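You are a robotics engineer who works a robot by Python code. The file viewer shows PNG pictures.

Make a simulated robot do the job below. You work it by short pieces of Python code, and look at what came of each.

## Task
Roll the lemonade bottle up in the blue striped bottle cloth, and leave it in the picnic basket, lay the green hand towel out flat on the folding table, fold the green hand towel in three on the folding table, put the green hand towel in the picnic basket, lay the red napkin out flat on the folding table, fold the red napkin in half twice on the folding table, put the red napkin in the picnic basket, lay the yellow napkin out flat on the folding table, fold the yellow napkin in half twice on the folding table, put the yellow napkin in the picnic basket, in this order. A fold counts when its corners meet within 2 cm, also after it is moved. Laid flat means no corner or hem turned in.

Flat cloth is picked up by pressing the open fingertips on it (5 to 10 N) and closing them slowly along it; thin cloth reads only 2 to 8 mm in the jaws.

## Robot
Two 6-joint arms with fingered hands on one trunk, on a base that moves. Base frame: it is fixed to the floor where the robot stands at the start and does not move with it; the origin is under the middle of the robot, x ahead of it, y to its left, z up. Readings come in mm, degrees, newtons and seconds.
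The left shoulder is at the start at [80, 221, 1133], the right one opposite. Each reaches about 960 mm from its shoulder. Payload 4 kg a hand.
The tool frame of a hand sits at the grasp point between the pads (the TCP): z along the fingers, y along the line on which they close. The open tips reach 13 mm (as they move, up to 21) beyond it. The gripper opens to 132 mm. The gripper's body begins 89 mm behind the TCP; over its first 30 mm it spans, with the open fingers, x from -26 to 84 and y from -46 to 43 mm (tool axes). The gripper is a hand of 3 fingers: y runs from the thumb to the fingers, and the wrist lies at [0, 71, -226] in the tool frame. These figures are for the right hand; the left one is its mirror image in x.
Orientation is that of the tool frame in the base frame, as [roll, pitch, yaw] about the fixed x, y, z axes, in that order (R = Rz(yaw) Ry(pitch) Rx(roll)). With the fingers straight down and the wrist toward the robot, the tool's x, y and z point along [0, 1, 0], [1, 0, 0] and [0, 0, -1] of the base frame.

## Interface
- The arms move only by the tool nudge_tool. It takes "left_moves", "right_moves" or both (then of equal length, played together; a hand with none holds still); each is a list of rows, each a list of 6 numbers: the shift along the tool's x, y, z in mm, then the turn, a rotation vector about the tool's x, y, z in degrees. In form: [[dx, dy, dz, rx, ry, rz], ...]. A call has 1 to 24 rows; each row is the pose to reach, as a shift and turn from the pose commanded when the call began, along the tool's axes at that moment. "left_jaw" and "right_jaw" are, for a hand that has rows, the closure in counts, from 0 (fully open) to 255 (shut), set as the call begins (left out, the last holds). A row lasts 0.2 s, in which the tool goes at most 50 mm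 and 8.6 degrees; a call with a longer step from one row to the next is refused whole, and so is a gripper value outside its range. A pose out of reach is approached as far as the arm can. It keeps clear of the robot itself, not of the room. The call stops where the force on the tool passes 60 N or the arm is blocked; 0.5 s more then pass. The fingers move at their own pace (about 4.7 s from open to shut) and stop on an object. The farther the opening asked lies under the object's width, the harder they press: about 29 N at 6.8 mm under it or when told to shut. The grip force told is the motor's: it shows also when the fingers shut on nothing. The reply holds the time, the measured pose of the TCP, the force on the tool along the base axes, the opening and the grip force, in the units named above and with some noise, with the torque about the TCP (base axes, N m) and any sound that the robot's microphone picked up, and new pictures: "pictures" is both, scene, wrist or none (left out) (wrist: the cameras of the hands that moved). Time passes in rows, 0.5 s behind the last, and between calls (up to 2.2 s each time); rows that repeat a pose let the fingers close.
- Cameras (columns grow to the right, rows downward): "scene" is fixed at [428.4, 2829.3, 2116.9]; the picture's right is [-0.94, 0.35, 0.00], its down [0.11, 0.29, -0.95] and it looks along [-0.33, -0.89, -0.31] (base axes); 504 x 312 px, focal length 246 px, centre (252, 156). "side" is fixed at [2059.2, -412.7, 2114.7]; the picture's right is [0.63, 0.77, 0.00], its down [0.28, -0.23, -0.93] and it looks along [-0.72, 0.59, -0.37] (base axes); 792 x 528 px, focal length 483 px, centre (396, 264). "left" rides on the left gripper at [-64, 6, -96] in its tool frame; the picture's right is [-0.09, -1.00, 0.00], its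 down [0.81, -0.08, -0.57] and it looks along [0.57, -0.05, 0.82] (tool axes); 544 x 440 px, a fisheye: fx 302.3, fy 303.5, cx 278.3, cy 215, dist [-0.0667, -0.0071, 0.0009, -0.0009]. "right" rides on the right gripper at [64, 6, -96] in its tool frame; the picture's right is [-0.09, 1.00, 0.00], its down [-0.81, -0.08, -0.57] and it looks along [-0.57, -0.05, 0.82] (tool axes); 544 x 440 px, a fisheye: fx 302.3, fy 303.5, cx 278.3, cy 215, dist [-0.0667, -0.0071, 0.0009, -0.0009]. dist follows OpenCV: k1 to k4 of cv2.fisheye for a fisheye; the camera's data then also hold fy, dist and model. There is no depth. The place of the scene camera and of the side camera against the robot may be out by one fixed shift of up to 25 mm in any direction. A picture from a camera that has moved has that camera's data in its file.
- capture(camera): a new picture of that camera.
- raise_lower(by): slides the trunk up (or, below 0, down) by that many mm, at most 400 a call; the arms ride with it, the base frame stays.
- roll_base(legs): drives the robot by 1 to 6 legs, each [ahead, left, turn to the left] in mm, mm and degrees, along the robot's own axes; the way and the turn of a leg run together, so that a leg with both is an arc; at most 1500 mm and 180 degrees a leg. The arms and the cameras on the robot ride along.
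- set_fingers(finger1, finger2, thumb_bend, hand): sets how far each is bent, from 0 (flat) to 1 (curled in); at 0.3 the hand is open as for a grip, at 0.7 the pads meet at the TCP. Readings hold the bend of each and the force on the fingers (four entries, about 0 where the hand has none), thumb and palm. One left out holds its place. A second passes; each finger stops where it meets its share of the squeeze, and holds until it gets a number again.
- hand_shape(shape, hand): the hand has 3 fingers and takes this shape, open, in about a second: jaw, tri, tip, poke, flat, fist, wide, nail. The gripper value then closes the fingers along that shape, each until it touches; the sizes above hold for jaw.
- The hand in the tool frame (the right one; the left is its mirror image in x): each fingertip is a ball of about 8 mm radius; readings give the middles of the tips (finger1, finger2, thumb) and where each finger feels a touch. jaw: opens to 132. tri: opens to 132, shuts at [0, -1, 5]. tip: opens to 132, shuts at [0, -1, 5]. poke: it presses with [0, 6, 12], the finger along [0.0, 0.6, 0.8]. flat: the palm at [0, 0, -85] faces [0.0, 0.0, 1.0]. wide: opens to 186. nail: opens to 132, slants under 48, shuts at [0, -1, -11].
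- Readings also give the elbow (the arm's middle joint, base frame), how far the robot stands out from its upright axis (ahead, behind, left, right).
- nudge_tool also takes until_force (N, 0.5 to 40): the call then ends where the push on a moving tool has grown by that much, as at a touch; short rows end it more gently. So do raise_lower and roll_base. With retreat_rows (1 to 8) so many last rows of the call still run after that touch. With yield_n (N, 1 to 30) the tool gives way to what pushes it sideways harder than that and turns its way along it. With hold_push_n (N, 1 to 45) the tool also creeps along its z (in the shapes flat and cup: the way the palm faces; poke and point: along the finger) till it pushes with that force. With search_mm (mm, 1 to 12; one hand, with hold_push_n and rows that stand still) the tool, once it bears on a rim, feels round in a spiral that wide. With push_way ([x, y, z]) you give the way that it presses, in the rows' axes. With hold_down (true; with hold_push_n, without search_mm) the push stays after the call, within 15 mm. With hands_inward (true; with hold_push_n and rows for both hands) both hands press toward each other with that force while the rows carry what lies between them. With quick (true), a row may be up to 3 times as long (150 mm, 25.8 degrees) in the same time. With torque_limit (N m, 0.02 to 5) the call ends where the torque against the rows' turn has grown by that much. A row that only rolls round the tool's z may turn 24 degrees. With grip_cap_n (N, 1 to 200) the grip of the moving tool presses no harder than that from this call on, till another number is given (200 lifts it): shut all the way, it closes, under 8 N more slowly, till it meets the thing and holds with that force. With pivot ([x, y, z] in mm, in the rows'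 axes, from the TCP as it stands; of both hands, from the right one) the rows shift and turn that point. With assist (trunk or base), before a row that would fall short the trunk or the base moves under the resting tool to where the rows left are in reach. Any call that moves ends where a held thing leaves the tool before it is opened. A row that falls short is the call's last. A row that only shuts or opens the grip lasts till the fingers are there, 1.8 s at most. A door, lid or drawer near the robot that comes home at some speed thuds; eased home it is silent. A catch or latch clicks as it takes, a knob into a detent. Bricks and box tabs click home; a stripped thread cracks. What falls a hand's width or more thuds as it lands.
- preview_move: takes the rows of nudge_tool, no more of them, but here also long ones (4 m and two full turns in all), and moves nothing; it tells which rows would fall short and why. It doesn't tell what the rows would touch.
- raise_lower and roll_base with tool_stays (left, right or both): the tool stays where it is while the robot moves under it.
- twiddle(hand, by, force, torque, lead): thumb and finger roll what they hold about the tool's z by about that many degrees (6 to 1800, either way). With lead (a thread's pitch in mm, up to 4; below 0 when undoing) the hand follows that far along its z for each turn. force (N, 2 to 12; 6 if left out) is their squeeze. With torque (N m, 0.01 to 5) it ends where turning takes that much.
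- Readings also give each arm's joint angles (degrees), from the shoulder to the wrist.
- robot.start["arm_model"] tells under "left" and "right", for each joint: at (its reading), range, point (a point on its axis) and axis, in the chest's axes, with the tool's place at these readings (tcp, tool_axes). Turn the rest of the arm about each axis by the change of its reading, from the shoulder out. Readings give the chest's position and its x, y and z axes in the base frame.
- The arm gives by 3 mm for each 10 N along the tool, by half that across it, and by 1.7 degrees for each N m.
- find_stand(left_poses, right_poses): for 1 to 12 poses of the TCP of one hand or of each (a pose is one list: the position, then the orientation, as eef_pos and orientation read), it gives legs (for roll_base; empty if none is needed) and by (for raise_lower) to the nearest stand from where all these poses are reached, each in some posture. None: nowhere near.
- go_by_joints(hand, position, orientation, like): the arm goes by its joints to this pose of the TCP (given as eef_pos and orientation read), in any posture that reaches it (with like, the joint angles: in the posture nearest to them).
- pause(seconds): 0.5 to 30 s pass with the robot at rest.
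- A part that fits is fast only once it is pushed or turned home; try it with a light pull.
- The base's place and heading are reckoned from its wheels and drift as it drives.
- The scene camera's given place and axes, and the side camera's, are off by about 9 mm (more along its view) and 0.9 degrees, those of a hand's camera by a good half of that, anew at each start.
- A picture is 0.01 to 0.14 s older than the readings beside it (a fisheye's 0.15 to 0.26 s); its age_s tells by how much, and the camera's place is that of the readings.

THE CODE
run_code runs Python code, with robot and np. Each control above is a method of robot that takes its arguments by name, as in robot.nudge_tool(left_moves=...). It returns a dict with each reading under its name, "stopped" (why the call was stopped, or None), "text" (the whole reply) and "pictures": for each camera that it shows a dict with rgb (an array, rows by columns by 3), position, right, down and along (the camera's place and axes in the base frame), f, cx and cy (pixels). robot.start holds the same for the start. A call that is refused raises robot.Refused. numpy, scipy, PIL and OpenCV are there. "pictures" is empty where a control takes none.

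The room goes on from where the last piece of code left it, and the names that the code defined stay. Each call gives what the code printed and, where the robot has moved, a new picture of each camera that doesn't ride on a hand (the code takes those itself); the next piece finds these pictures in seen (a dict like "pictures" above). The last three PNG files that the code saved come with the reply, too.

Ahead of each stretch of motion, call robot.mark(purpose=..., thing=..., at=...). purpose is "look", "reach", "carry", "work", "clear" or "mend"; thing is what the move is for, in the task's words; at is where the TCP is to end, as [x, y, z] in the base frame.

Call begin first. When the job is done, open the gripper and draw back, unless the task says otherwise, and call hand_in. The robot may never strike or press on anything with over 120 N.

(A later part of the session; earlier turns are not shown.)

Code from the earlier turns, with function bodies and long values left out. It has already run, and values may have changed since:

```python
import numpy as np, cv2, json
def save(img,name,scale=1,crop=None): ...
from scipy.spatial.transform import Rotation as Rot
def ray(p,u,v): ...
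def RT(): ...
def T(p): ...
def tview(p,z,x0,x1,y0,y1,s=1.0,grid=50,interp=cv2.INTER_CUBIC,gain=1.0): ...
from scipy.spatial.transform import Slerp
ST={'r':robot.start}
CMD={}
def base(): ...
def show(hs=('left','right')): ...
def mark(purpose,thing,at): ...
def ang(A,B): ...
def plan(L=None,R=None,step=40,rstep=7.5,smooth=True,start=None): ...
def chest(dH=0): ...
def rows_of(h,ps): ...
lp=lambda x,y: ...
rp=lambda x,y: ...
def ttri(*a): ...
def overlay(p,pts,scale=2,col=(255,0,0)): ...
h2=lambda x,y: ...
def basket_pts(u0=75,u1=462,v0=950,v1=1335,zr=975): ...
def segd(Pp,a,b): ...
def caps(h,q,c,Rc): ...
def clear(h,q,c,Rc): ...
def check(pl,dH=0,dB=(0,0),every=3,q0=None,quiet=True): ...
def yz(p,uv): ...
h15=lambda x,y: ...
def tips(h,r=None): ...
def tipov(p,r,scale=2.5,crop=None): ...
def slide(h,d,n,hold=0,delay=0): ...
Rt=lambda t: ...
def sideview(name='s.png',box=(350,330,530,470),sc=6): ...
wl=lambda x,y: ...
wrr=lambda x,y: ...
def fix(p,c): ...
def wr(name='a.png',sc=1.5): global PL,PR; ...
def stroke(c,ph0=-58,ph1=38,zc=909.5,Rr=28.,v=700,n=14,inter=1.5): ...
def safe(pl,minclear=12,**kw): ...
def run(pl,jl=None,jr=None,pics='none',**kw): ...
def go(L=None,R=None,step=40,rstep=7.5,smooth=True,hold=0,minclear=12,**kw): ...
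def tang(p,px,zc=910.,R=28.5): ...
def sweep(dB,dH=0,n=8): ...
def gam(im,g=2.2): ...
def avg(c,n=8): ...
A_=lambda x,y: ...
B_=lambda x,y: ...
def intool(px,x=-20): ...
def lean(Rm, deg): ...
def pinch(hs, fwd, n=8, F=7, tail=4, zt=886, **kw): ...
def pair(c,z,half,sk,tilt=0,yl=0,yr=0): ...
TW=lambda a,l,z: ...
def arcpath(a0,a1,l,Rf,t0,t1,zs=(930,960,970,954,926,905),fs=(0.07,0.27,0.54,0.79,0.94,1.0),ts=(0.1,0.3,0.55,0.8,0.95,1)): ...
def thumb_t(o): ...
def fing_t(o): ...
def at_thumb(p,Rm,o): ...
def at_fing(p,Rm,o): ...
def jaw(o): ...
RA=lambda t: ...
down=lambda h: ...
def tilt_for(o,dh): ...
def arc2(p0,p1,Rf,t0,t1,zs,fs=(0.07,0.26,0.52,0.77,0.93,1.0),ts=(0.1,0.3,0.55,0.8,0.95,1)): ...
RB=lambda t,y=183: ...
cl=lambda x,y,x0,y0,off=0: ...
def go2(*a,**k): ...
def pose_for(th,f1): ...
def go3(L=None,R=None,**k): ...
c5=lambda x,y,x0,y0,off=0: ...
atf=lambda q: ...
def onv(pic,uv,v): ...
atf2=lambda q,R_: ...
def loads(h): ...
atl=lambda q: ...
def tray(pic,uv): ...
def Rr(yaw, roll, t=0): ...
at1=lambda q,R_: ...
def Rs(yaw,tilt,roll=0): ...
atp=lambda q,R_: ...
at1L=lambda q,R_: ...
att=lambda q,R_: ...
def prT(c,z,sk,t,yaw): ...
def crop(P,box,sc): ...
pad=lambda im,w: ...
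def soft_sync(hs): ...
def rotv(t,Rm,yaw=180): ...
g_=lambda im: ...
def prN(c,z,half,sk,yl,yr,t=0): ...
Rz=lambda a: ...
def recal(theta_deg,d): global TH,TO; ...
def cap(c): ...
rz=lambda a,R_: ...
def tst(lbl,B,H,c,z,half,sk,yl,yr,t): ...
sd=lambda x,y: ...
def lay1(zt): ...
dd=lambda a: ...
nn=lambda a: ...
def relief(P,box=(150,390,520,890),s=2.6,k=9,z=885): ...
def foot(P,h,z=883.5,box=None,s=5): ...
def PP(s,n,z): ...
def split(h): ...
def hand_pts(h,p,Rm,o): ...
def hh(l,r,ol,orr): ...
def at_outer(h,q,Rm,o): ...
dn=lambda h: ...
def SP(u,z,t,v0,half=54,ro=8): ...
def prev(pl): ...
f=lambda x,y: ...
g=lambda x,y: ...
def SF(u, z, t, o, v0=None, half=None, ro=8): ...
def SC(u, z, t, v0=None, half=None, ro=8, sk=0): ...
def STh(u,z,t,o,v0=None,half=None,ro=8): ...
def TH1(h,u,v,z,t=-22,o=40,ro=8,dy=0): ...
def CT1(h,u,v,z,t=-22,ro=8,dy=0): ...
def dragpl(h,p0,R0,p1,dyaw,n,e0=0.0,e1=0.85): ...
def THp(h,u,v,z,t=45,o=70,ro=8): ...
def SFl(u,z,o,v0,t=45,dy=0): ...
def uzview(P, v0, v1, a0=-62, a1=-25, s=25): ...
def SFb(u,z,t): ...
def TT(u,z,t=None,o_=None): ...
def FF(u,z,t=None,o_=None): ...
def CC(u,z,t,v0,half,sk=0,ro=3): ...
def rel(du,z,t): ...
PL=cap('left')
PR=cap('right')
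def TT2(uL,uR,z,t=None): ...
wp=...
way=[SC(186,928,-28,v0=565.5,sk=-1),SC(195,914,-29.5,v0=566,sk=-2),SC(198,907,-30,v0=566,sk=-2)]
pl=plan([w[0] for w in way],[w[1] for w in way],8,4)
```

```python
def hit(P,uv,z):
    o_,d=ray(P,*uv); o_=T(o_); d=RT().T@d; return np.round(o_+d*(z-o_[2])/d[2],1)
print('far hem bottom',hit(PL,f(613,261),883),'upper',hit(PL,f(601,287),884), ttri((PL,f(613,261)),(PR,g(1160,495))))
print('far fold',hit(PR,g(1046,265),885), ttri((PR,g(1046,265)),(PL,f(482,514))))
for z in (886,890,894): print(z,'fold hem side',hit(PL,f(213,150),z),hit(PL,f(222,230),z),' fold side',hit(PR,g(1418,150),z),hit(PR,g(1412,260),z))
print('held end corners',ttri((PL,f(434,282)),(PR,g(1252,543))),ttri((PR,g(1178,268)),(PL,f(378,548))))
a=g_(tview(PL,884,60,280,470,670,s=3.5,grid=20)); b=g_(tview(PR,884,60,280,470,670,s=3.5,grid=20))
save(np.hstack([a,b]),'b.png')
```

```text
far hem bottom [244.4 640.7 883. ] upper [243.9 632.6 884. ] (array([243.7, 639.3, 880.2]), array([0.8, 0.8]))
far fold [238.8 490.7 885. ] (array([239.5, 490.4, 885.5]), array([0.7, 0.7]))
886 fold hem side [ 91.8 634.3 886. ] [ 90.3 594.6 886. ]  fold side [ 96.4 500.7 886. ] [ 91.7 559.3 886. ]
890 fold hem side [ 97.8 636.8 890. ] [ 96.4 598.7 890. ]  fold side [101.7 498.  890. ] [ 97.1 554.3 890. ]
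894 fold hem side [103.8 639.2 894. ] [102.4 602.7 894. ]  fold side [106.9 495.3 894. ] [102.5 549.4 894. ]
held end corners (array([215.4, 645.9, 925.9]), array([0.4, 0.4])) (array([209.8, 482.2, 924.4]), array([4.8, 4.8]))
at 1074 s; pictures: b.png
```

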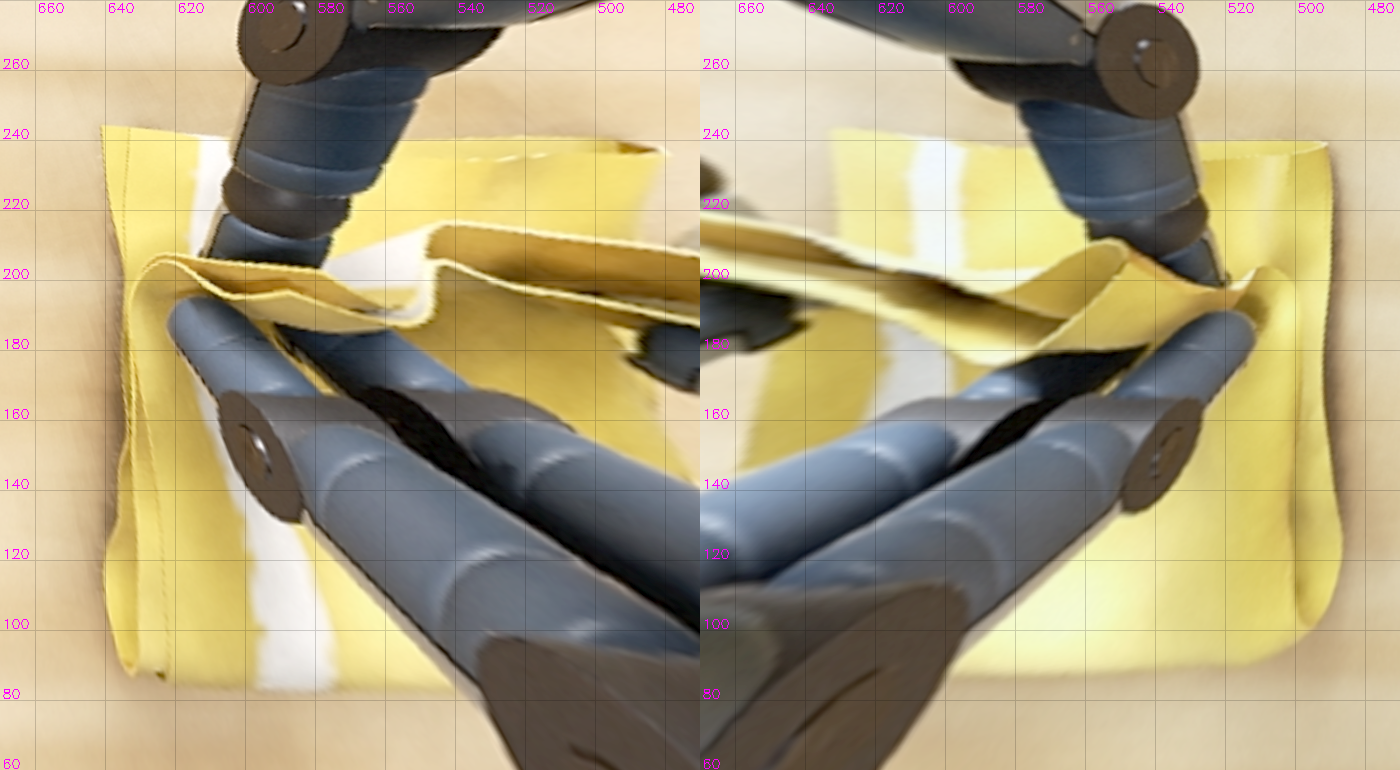

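```python
cu={'left':(199.8,618.7),'right':(196.2,513.3)}
pl={}
for h,(u,v) in cu.items():
    p0,R0=CMD[h]; p1,R1=TH1(h,u+27,v,902,-29,40,8,-2)
    sl=Slerp([0,1],Rot.from_matrix([R0,R1])) if 'Slerp' in globals() else None
    if sl is None:
        from scipy.spatial.transform import Slerp
        sl=Slerp([0,1],Rot.from_matrix([R0,R1]))
    pl[h]=[(p0+(p1-p0)*(i+1)/7,sl((i+1)/7).as_matrix()) for i in range(7)]
    print(h,p0.round(1),p1.round(1))
    p,Rm=pl[h][-1]
    print('fingers at end',(p+Rm@np.array([0,28,5])).round(1),'thumb',(p+Rm@np.array([0,-29,4])).round(1))
safe(pl,-14)
```

```text
left [202.3 619.3 911.3] [203.8 620.1 919.3]
fingers at end [176.9 620.3 928.5] thumb [227.2 618.7 901.8]
right [198.6 512.6 911.3] [200.2 513.5 919.3]
fingers at end [173.3 515.2 928.5] thumb [223.6 513.3 901.8]
left rows 7 worst 0.0@0 maxjump 0 end [-15, 21, 71, 4, -79, -163] clear 81 hand/table
right rows 7 worst 0.0@0 maxjump 0 end [-16, 21, 71, 2, -79, -157] clear 81 hand/table
  arm-arm 43 hand/hand
at 1074 s; pictures: none, as the robot has not moved
```

```python
mark('clear','yellow napkin',pl['left'][-1][0])
try:
    run(pl,jl=jaw(40),jr=jaw(40))
except RuntimeError as e: print(e)
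show(); wr('a.png',1.5)
```

```text
left p [205.  620.2 918.7] z [-0.49, -0.12, -0.87] yaw 178 F [-1.4  1.  -0.5] open 40.6 grip 0.1 ff [0.0, 0.0, 0.0, 0.1, 0.1, 0.0] q [-15, 21, 71, 4, -79, -163]
right p [200.9 513.8 919. ] z [-0.48, 0.16, -0.86] yaw 178 F [-0.6  1.3  1.2] open 40.0 grip 0.1 ff [0.0, 0.0, 0.0, 0.0, 0.0, 0.0] q [-16, 20, 71, 2, -79, -157]
  >> ["left joints allow a turn about the tool's z of: [0.0, -90.0]", "right joints allow a turn about the tool's z of: [90.0, -10.0]", 'stops so far: 1']
at 1075 s; pictures: scene, side, a.png
```

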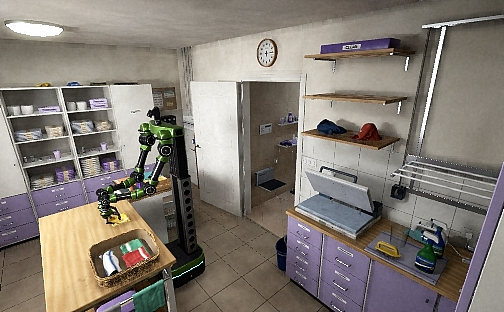

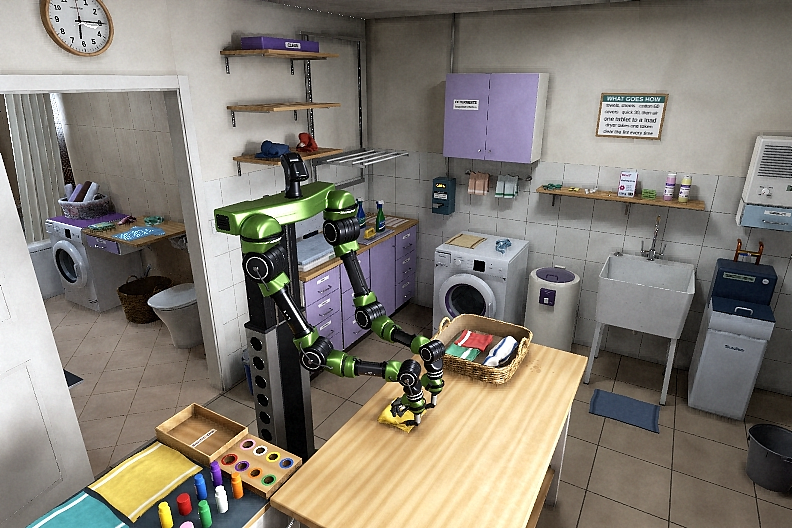

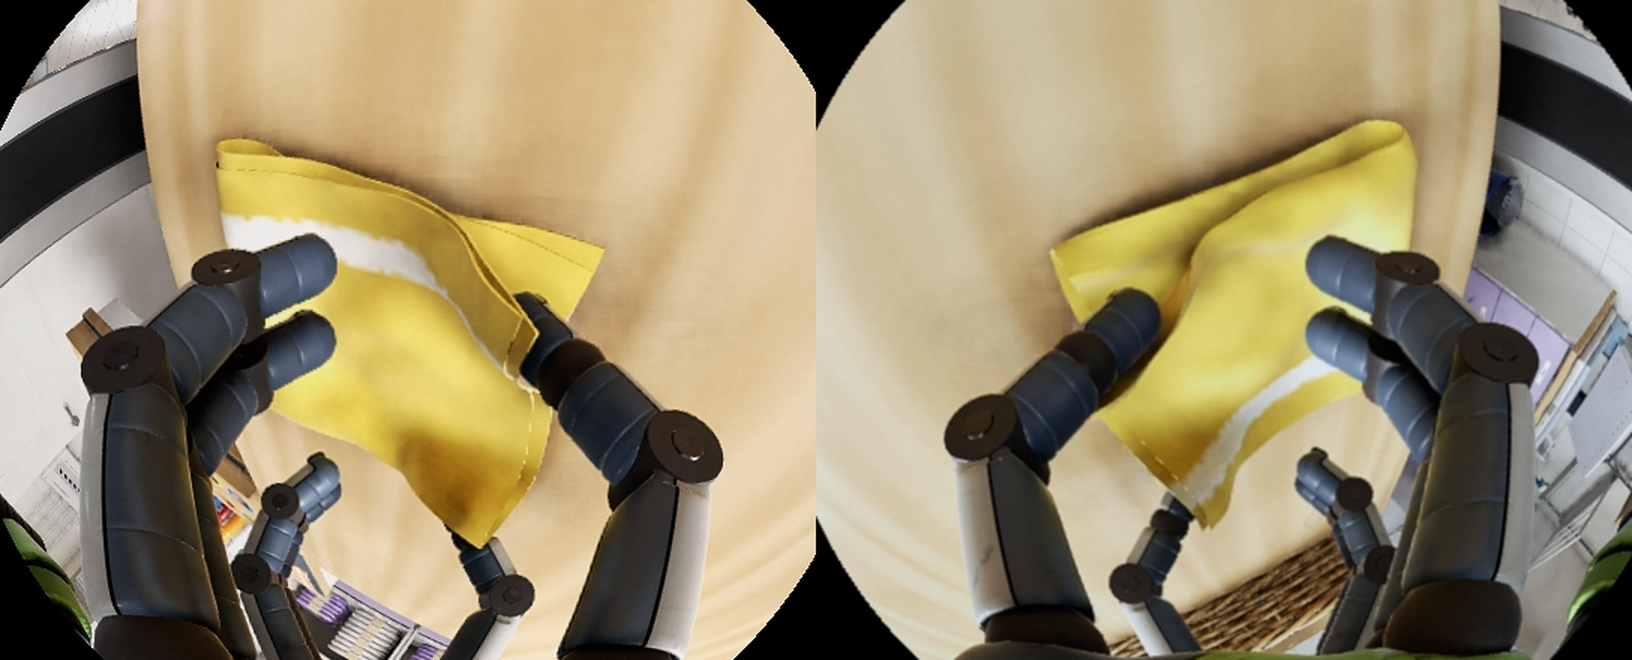

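```python
a=g_(crop(PL,(240,130,420,400),4)); b=g_(crop(PR,(140,130,320,400),4))
save(np.hstack([a,b]),'b.png')
```

```text
at 1075 s; pictures: b.png
```

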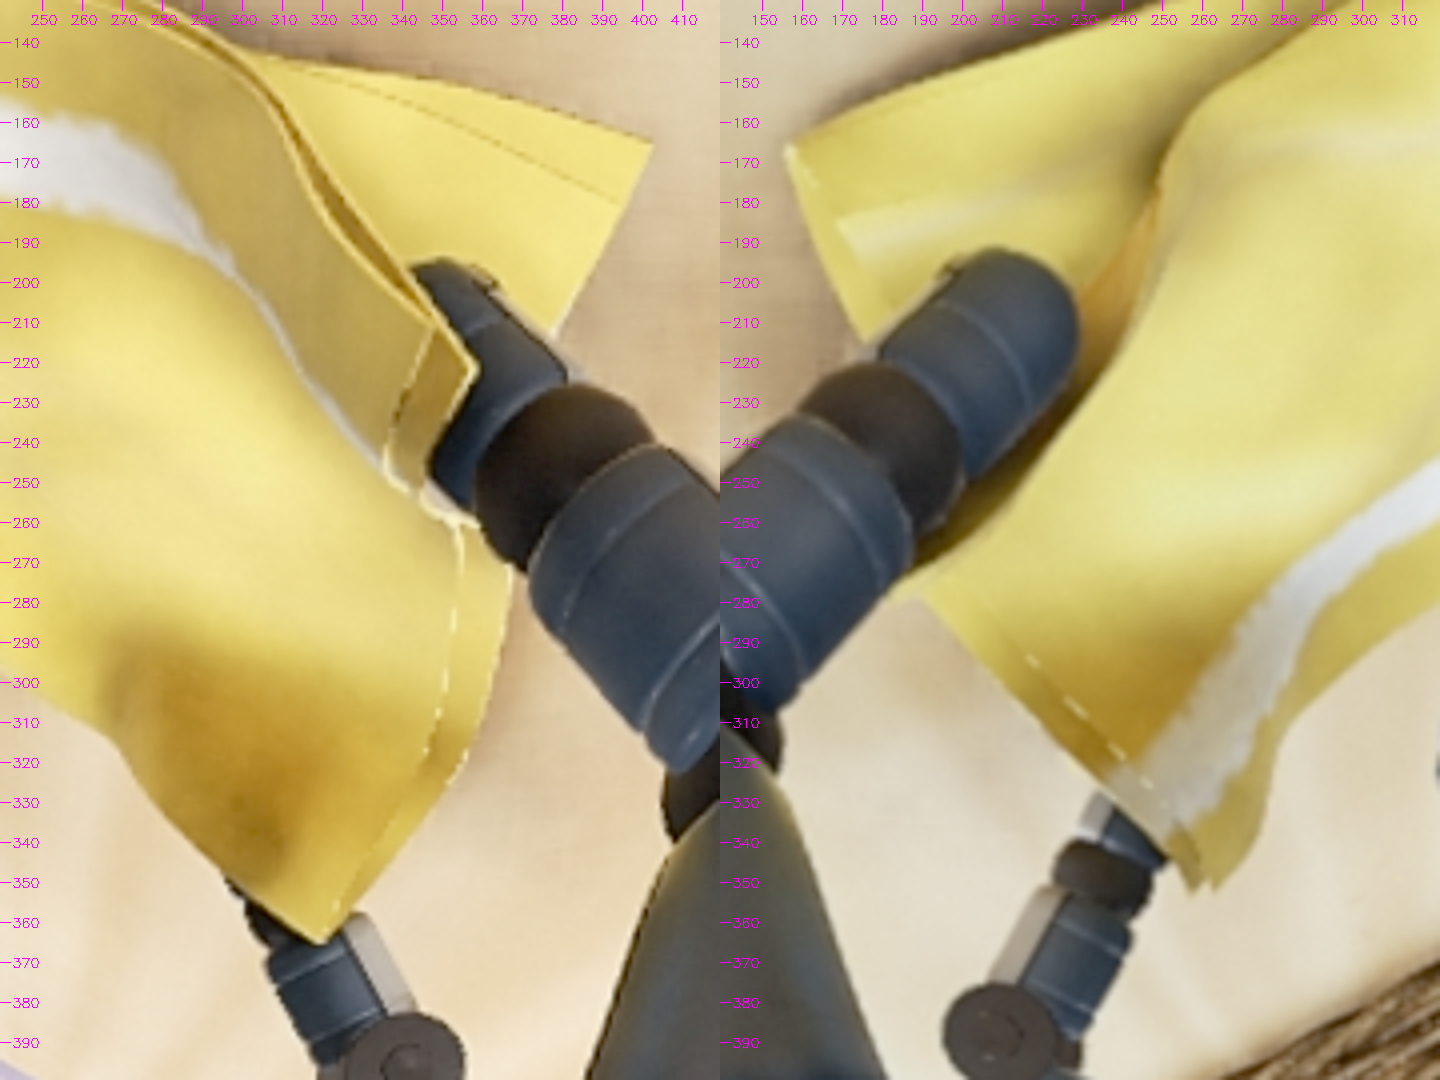

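```python
Lw=[TH1('left',199.8+54,618.7,904,-24,40,8,-2),TH1('left',199.8+58,618.7,940,-12,40,8,-2)]
Rw=[TH1('right',196.2+54,513.3,904,-24,40,8,-2),TH1('right',196.2+58,513.3,940,-12,40,8,-2)]
p1=plan(Lw[:1],Rw[:1],6,4)
safe(p1,-14)
old=dict(CMD); CMD['left']=p1['left'][-1]; CMD['right']=p1['right'][-1]
p2=plan(Lw[1:],Rw[1:],14,5); CMD.update(old)
pl={h:p1[h]+p2[h] for h in p1}
safe(pl,-14)
mark('clear','yellow napkin',pl['left'][-1][0])
run(pl); show(); wr('a.png',1.5)
a=g_(tview(PL,885,60,280,470,670,s=3.5,grid=20)); b=g_(tview(PR,885,60,280,470,670,s=3.5,grid=20))
save(np.hstack([a,b]),'b.png')
```

```text
left rows 5 worst 0.0@4 maxjump 1 end [-14, 22, 70, 3, -74, -164] clear 90 hand/table
right rows 5 worst 0.0@4 maxjump 1 end [-16, 21, 70, 1, -74, -158] clear 90 hand/table
  arm-arm 43 hand/hand
left rows 8 worst 0.0@6 maxjump 6 end [-16, 14, 86, -1, -71, -163] clear 90 hand/table
right rows 8 worst 0.0@5 maxjump 6 end [-18, 14, 86, -4, -71, -156] clear 90 hand/table
  arm-arm 43 hand/hand
left p [230.9 620.4 950.8] z [-0.21, -0.13, -0.97] yaw 178 F [-0.9  0.9 -0.2] open 40.6 grip 0.1 ff [0.1, 0.1, 0.0, 0.0, 0.0, 0.1] q [-16, 14, 87, -1, -71, -162]
right p [227.6 514.1 949.7] z [-0.2, 0.15, -0.97] yaw 178 F [0.4 0.2 0.4] open 40.0 grip 0.0 ff [0.1, 0.0, 0.0, 0.0, 0.1, 0.0] q [-18, 14, 87, -4, -71, -156]
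  >> ["left joints allow a turn about the tool's z of: [0.0, -90.0]", "right joints allow a turn about the tool's z of: [90.0, -10.0]", 'stops so far: 1']
at 1079 s; pictures: scene, side, a.png, b.png
```

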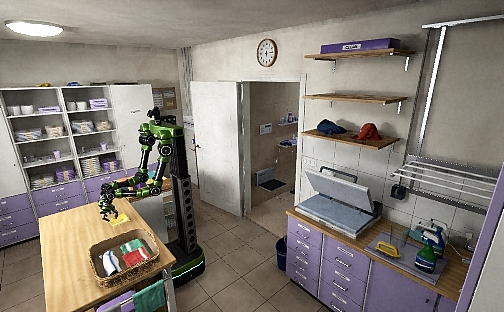

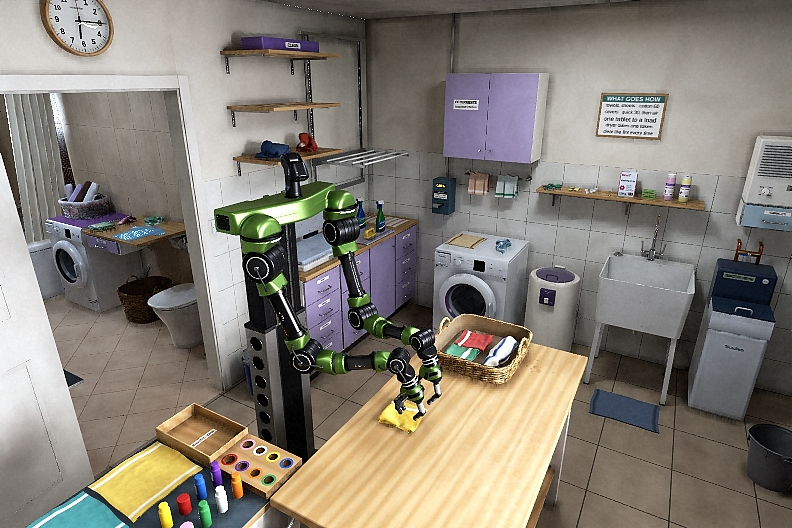

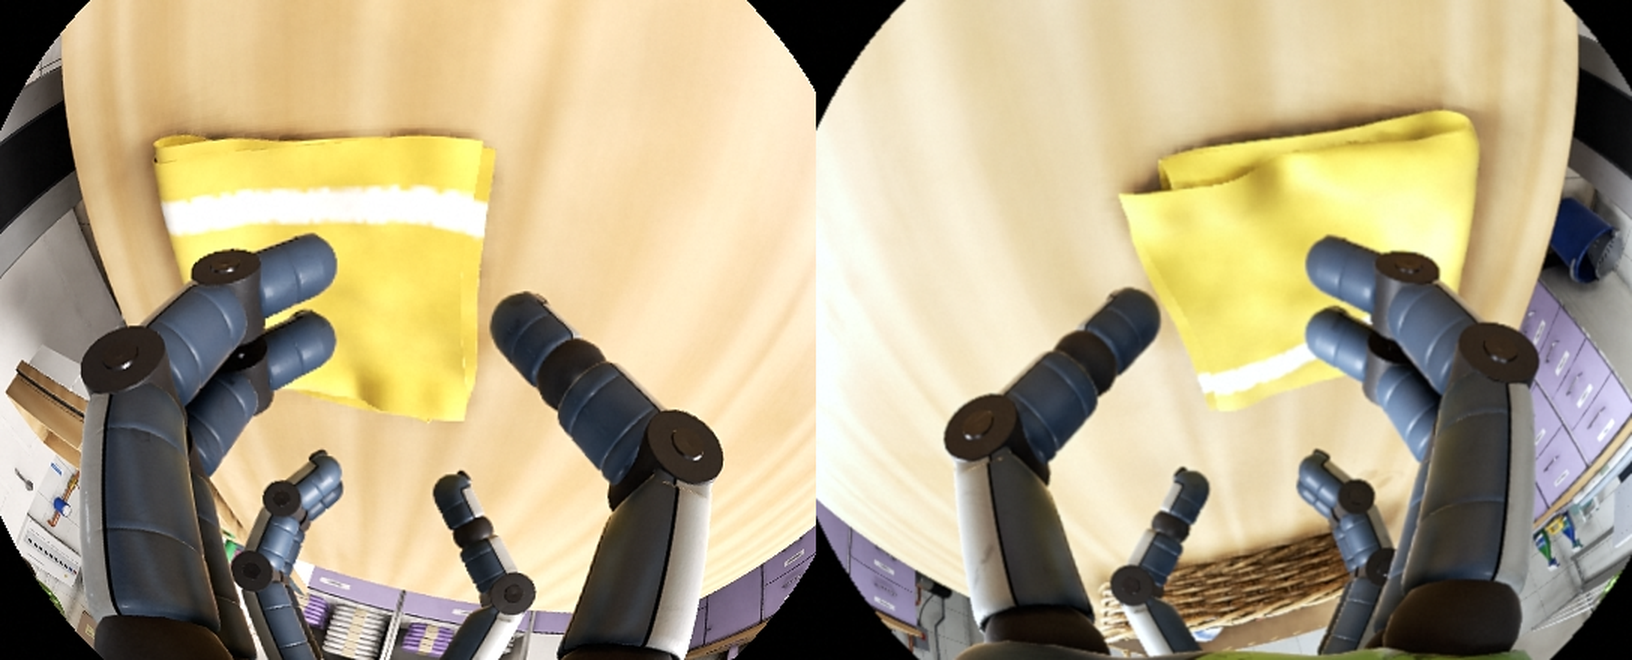

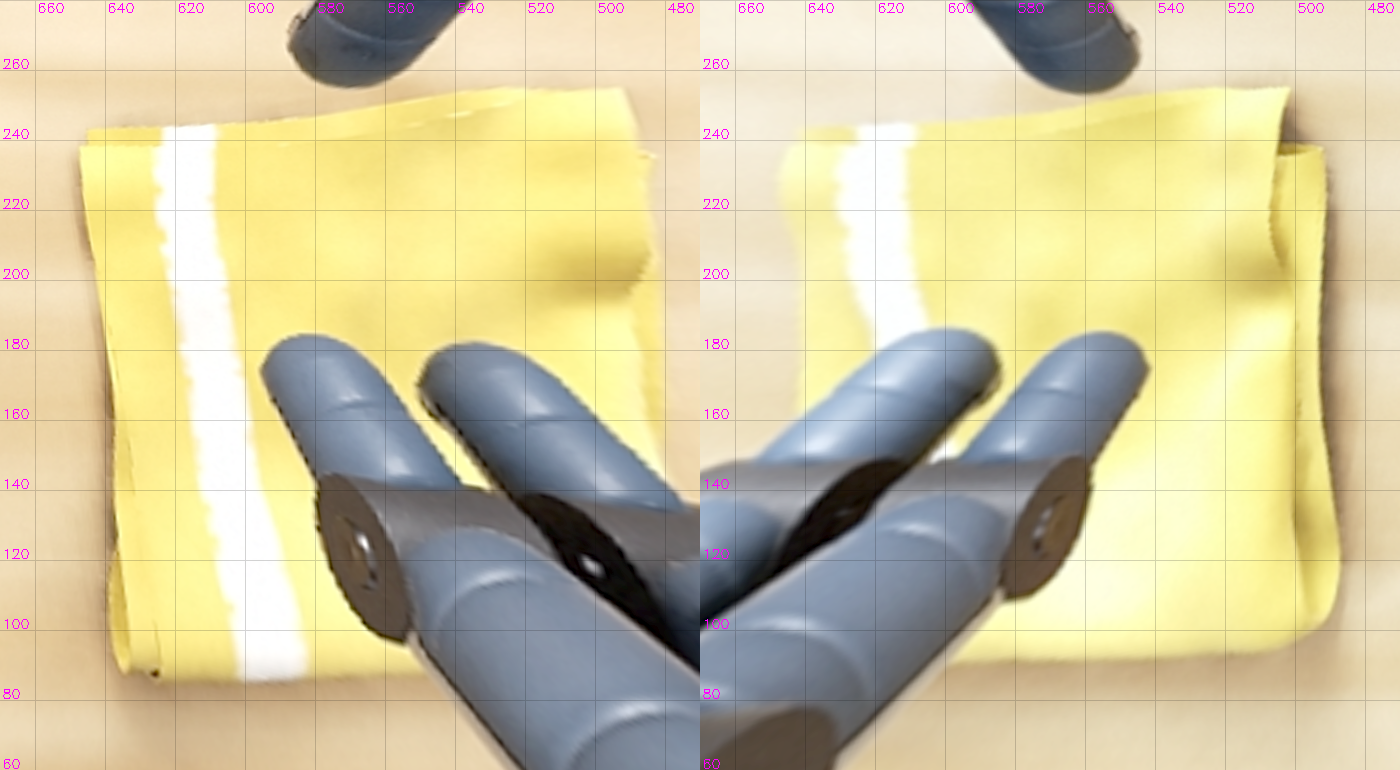

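```python
PL['rgb']=avg('left',6); PR['rgb']=avg('right',6)
d_=lambda im:(255*(im/255.)**1.6).astype(np.uint8)
a=np.hstack([d_(crop(PL,(290,75,350,135),10)),d_(crop(PR,(245,235,305,295),10))])
b=np.hstack([d_(crop(PL,(265,240,325,300),10)),d_(crop(PR,(195,90,255,150),10))])
save(np.vstack([a,b]),'b.png')
```

```text
at 1079 s; pictures: b.png
```

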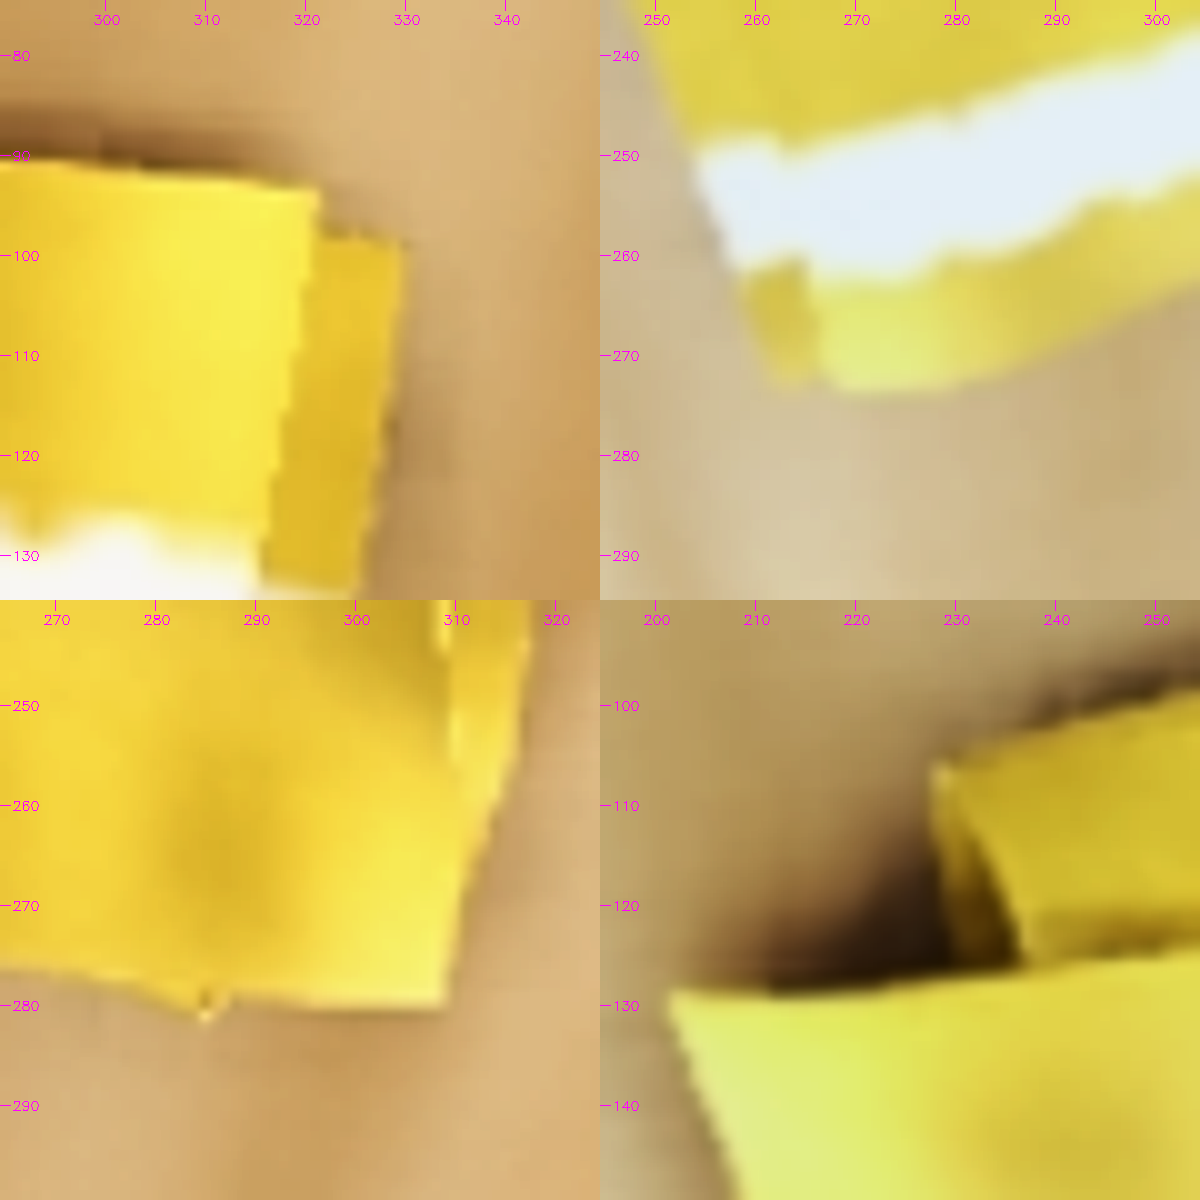

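```python
A=ttri((PL,(321.5,93.3)),(PR,(268,273.5))); B=ttri((PL,(330,98.7)),(PR,(262,273)))
C=ttri((PL,(309,280.3)),(PR,(201.5,128.6))); D=ttri((PL,(285,281.3)),(PR,(228,105.8)))
print(A,B,C,D,sep='\n'); print('fold side gap',np.linalg.norm(C[0]-D[0]))
print([hit(PL,(321.5,93.3),z) for z in(885,888)],[hit(PL,(330,98.7),z) for z in (883,886)])
```

```text
(array([238.6, 646.9, 883. ]), array([0.3, 0.3]))
(array([243.4, 644.6, 882.6]), array([0.4, 0.4]))
(array([254.6, 499.2, 889.9]), array([0.3, 0.3]))
(array([236.8, 490.1, 889.8]), array([1., 1.]))
fold side gap 19.982495278305613
[array([238.3, 647.5, 885. ]), array([238.5, 648.5, 888. ])] [array([243.1, 644.7, 883. ]), array([243.1, 645.8, 886. ])]
at 1079 s; pictures: none, as the robot has not moved
```

```python
def F1(h,u,v,z,t=15,o=40,ro=8,dy=0): return at_fing((u,v,z),Rz(np.radians(dy))@rotv(t,Rr(180,-ro if h=='left' else ro)),o)
Rw=[F1('right',160,522,935,5),F1('right',138,523,912,15),F1('right',136,523,898.5,15)]
for p,Rm in Rw: print(p.round(1),[ (p+Rm@np.array(t)).round(1) for t in ST['r']['right_fingertips']])
pl=plan(None,Rw,[25,15,5],6)
safe(pl,-14)
```

```text
[186.9 521.3 942.5] [array([159.2, 510. , 933. ]), array([159.4, 533.2, 936.9]), array([216.5, 522.1, 940.6])]
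[163.2 522.3 924.1] [array([137.5, 511. , 909.9]), array([137.1, 534.2, 913.8]), array([192.7, 523.1, 927.3])]
[161.2 522.3 910.6] [array([135.5, 511. , 896.4]), array([135.1, 534.2, 900.3]), array([190.7, 523.1, 913.8])]
right rows 8 worst 0.0@2 maxjump 7 end [-29, -9, 101, -27, -41, -137] clear 91 hand/table
  arm-arm 43 hand/hand
at 1079 s; pictures: none, as the robot has not moved
```

```python
mark('mend','yellow napkin',Rw[-1][0])
run(pl); show(('right',)); print(tips('right').round(1)); wr('a.png',1.5)
```

```text
right p [161.5 522.1 910.3] z [0.25, 0.14, -0.96] yaw -180 F [ 0.4 -0.3 -0.4] open 40.1 grip 0.0 ff [0.1, 0.0, 0.0, 0.0, 0.0, 0.1] q [-29, -9, 101, -27, -41, -137]
  >> ["right joints allow a turn about the tool's z of: [130.0, -10.0]", 'stops so far: 1']
[[135.8 510.8 896.2]
 [135.4 534.  900.1]
 [191.  523.  913.4]]
at 1081 s; pictures: scene, side, a.png
```

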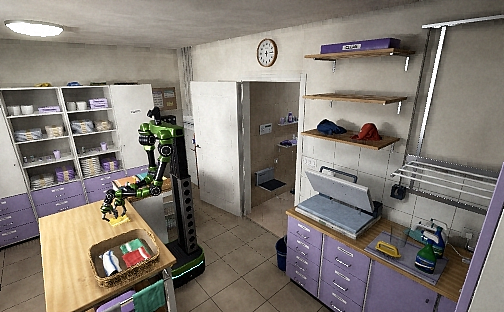

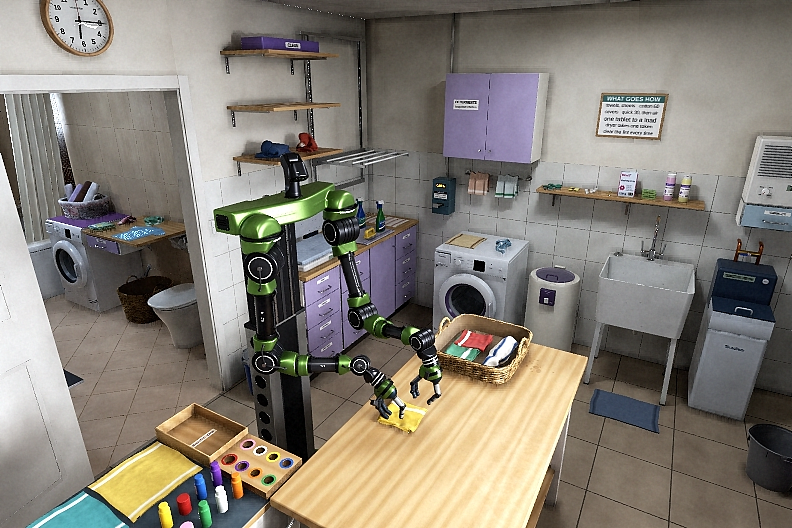

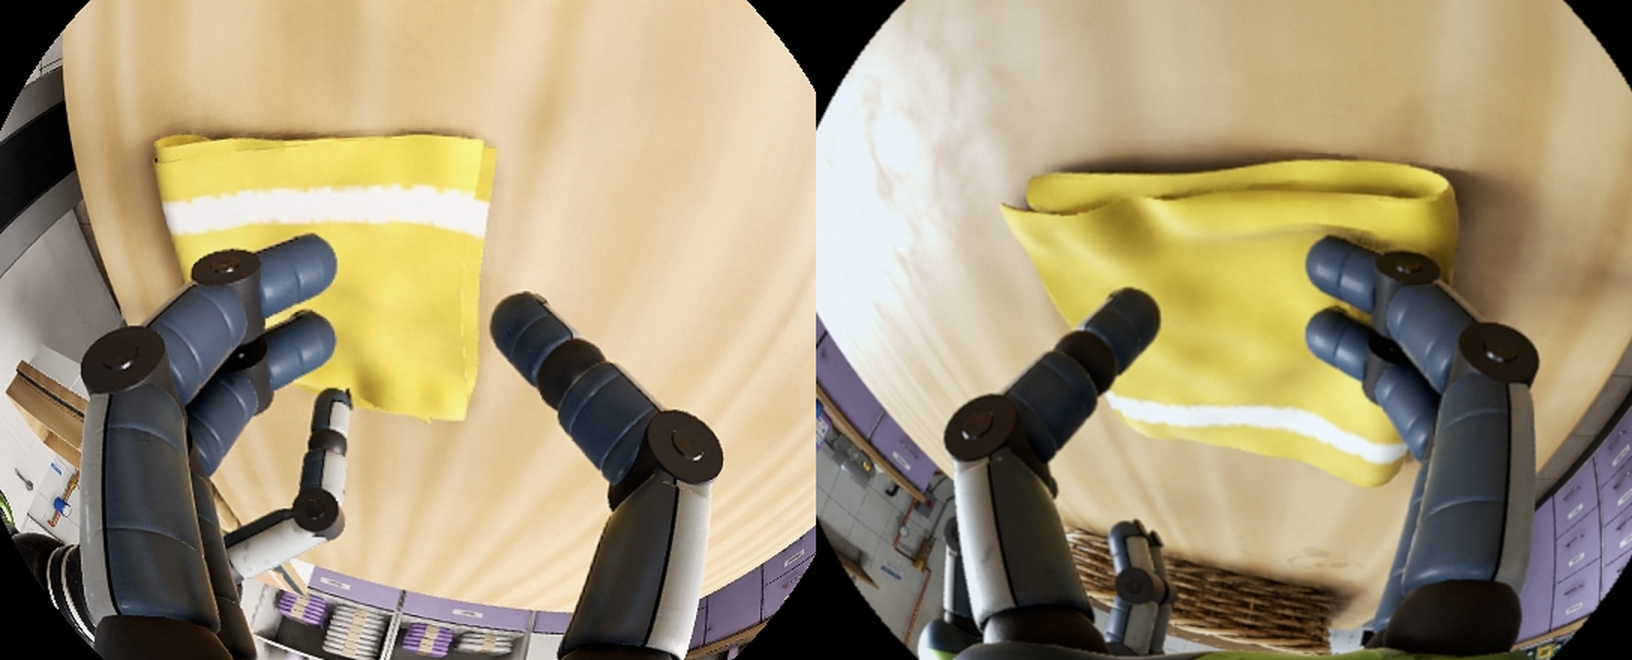

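```python
pl={'right':slide('right',(-10,-3,-0.7),4,hold=1)}
mark('mend','yellow napkin',pl['right'][-1][0])
run(pl); show(('right',)); print(tips('right').round(1)); wr('a.png',1.5)
a=g_(tview(PL,887,60,280,470,670,s=3.5,grid=20)); b=g_(tview(PR,889,60,280,470,670,s=3.5,grid=20))
save(np.hstack([a,b]),'b.png')
```

```text
right p [151.9 519.3 910.3] z [0.25, 0.14, -0.96] yaw 180 F [ 1.  -0.5 -1. ] open 40.1 grip 0.0 ff [0.0, 0.0, 0.0, 0.0, 0.1, 0.0] q [-29, -11, 102, -27, -41, -137]
  >> ["right joints allow a turn about the tool's z of: [130.0, -10.0]", 'stops so far: 1']
[[126.2 508.1 896.2]
 [125.8 531.3 900.1]
 [181.4 520.2 913.4]]
at 1082 s; pictures: scene, side, a.png, b.png
```

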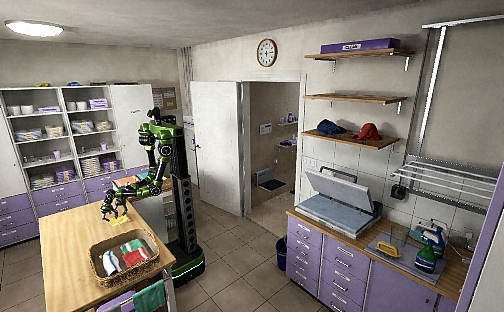

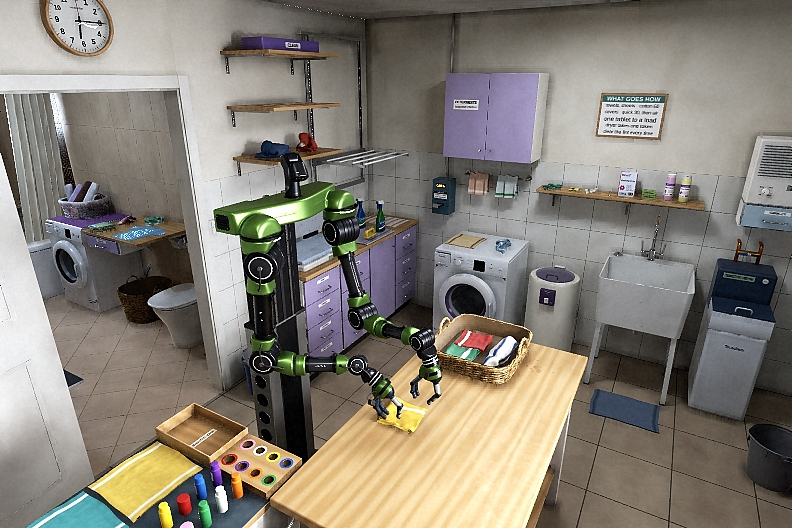

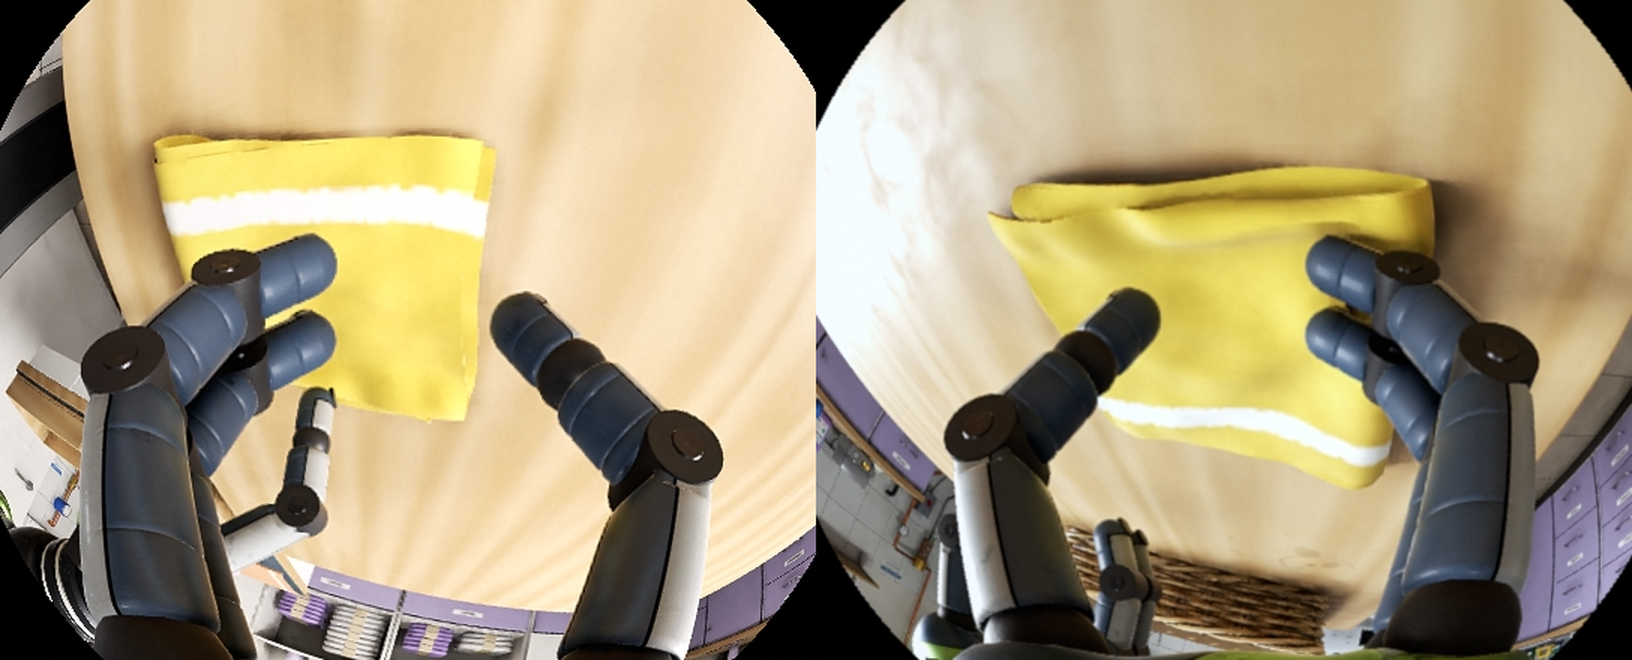

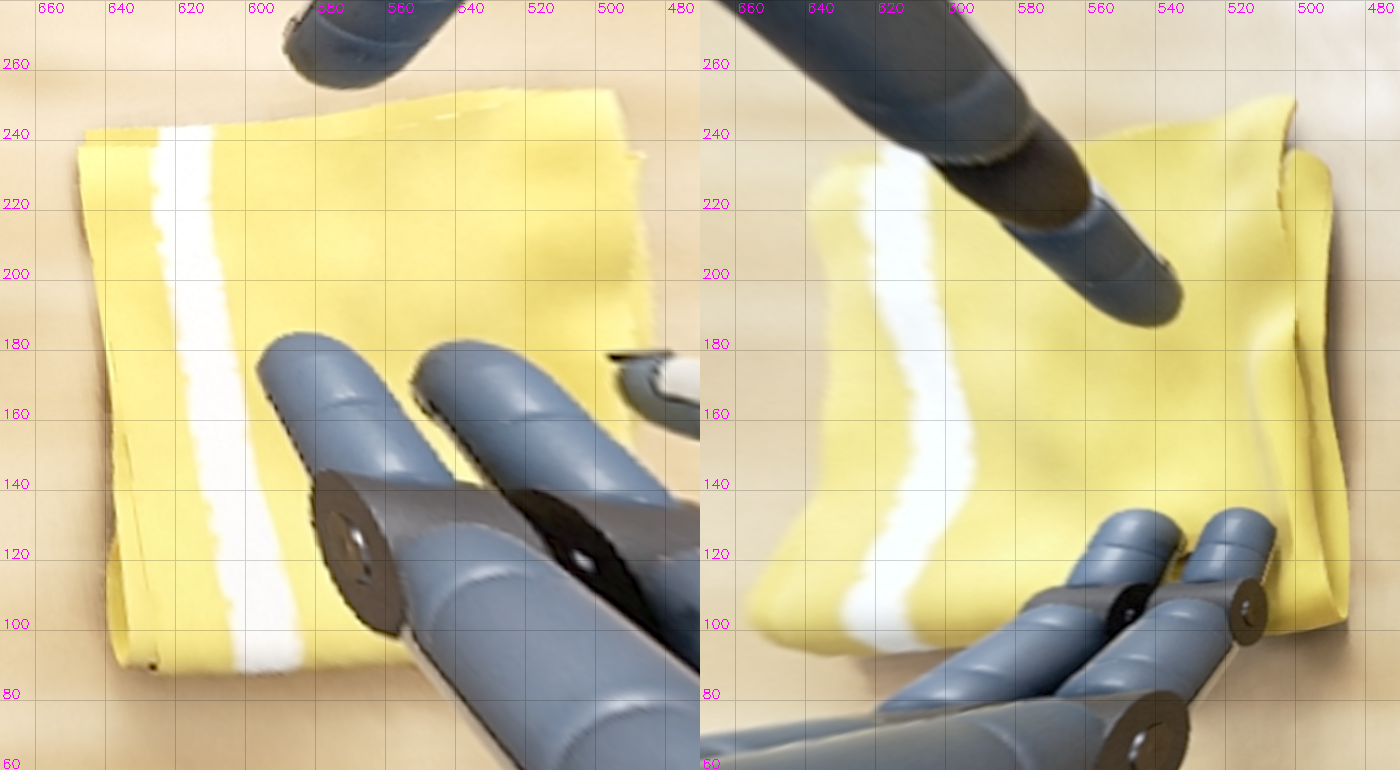

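```python
p,Rm=CMD['right']
pl={'right':[(p+np.array(d),Rm) for d in [(-2,-0.7,-1.2),(-5,-1.7,-1.5),(-8.5,-3,-1.5),(-12,-4,-1.5),(-12,-4,-1.5)]]}
mark('mend','yellow napkin',pl['right'][-1][0])
run(pl); show(('right',)); print(tips('right').round(1)); wr('a.png',1.5)
a=g_(tview(PL,887,60,280,470,670,s=3.5,grid=20)); b=g_(tview(PR,889,60,280,470,670,s=3.5,grid=20))
save(np.hstack([a,b]),'b.png')
```

```text
right p [140.1 515.7 908.7] z [0.25, 0.14, -0.96] yaw 180 F [ 1.3 -0.3 -0.9] open 40.1 grip 0.0 ff [0.1, 0.0, 0.1, 0.0, 0.0, 0.0] q [-29, -13, 103, -28, -41, -136]
  >> ["right joints allow a turn about the tool's z of: [120.0, -20.0]", 'stops so far: 1']
[[114.4 504.5 894.6]
 [114.  527.7 898.5]
 [169.6 516.6 911.8]]
at 1083 s; pictures: scene, side, a.png, b.png
```

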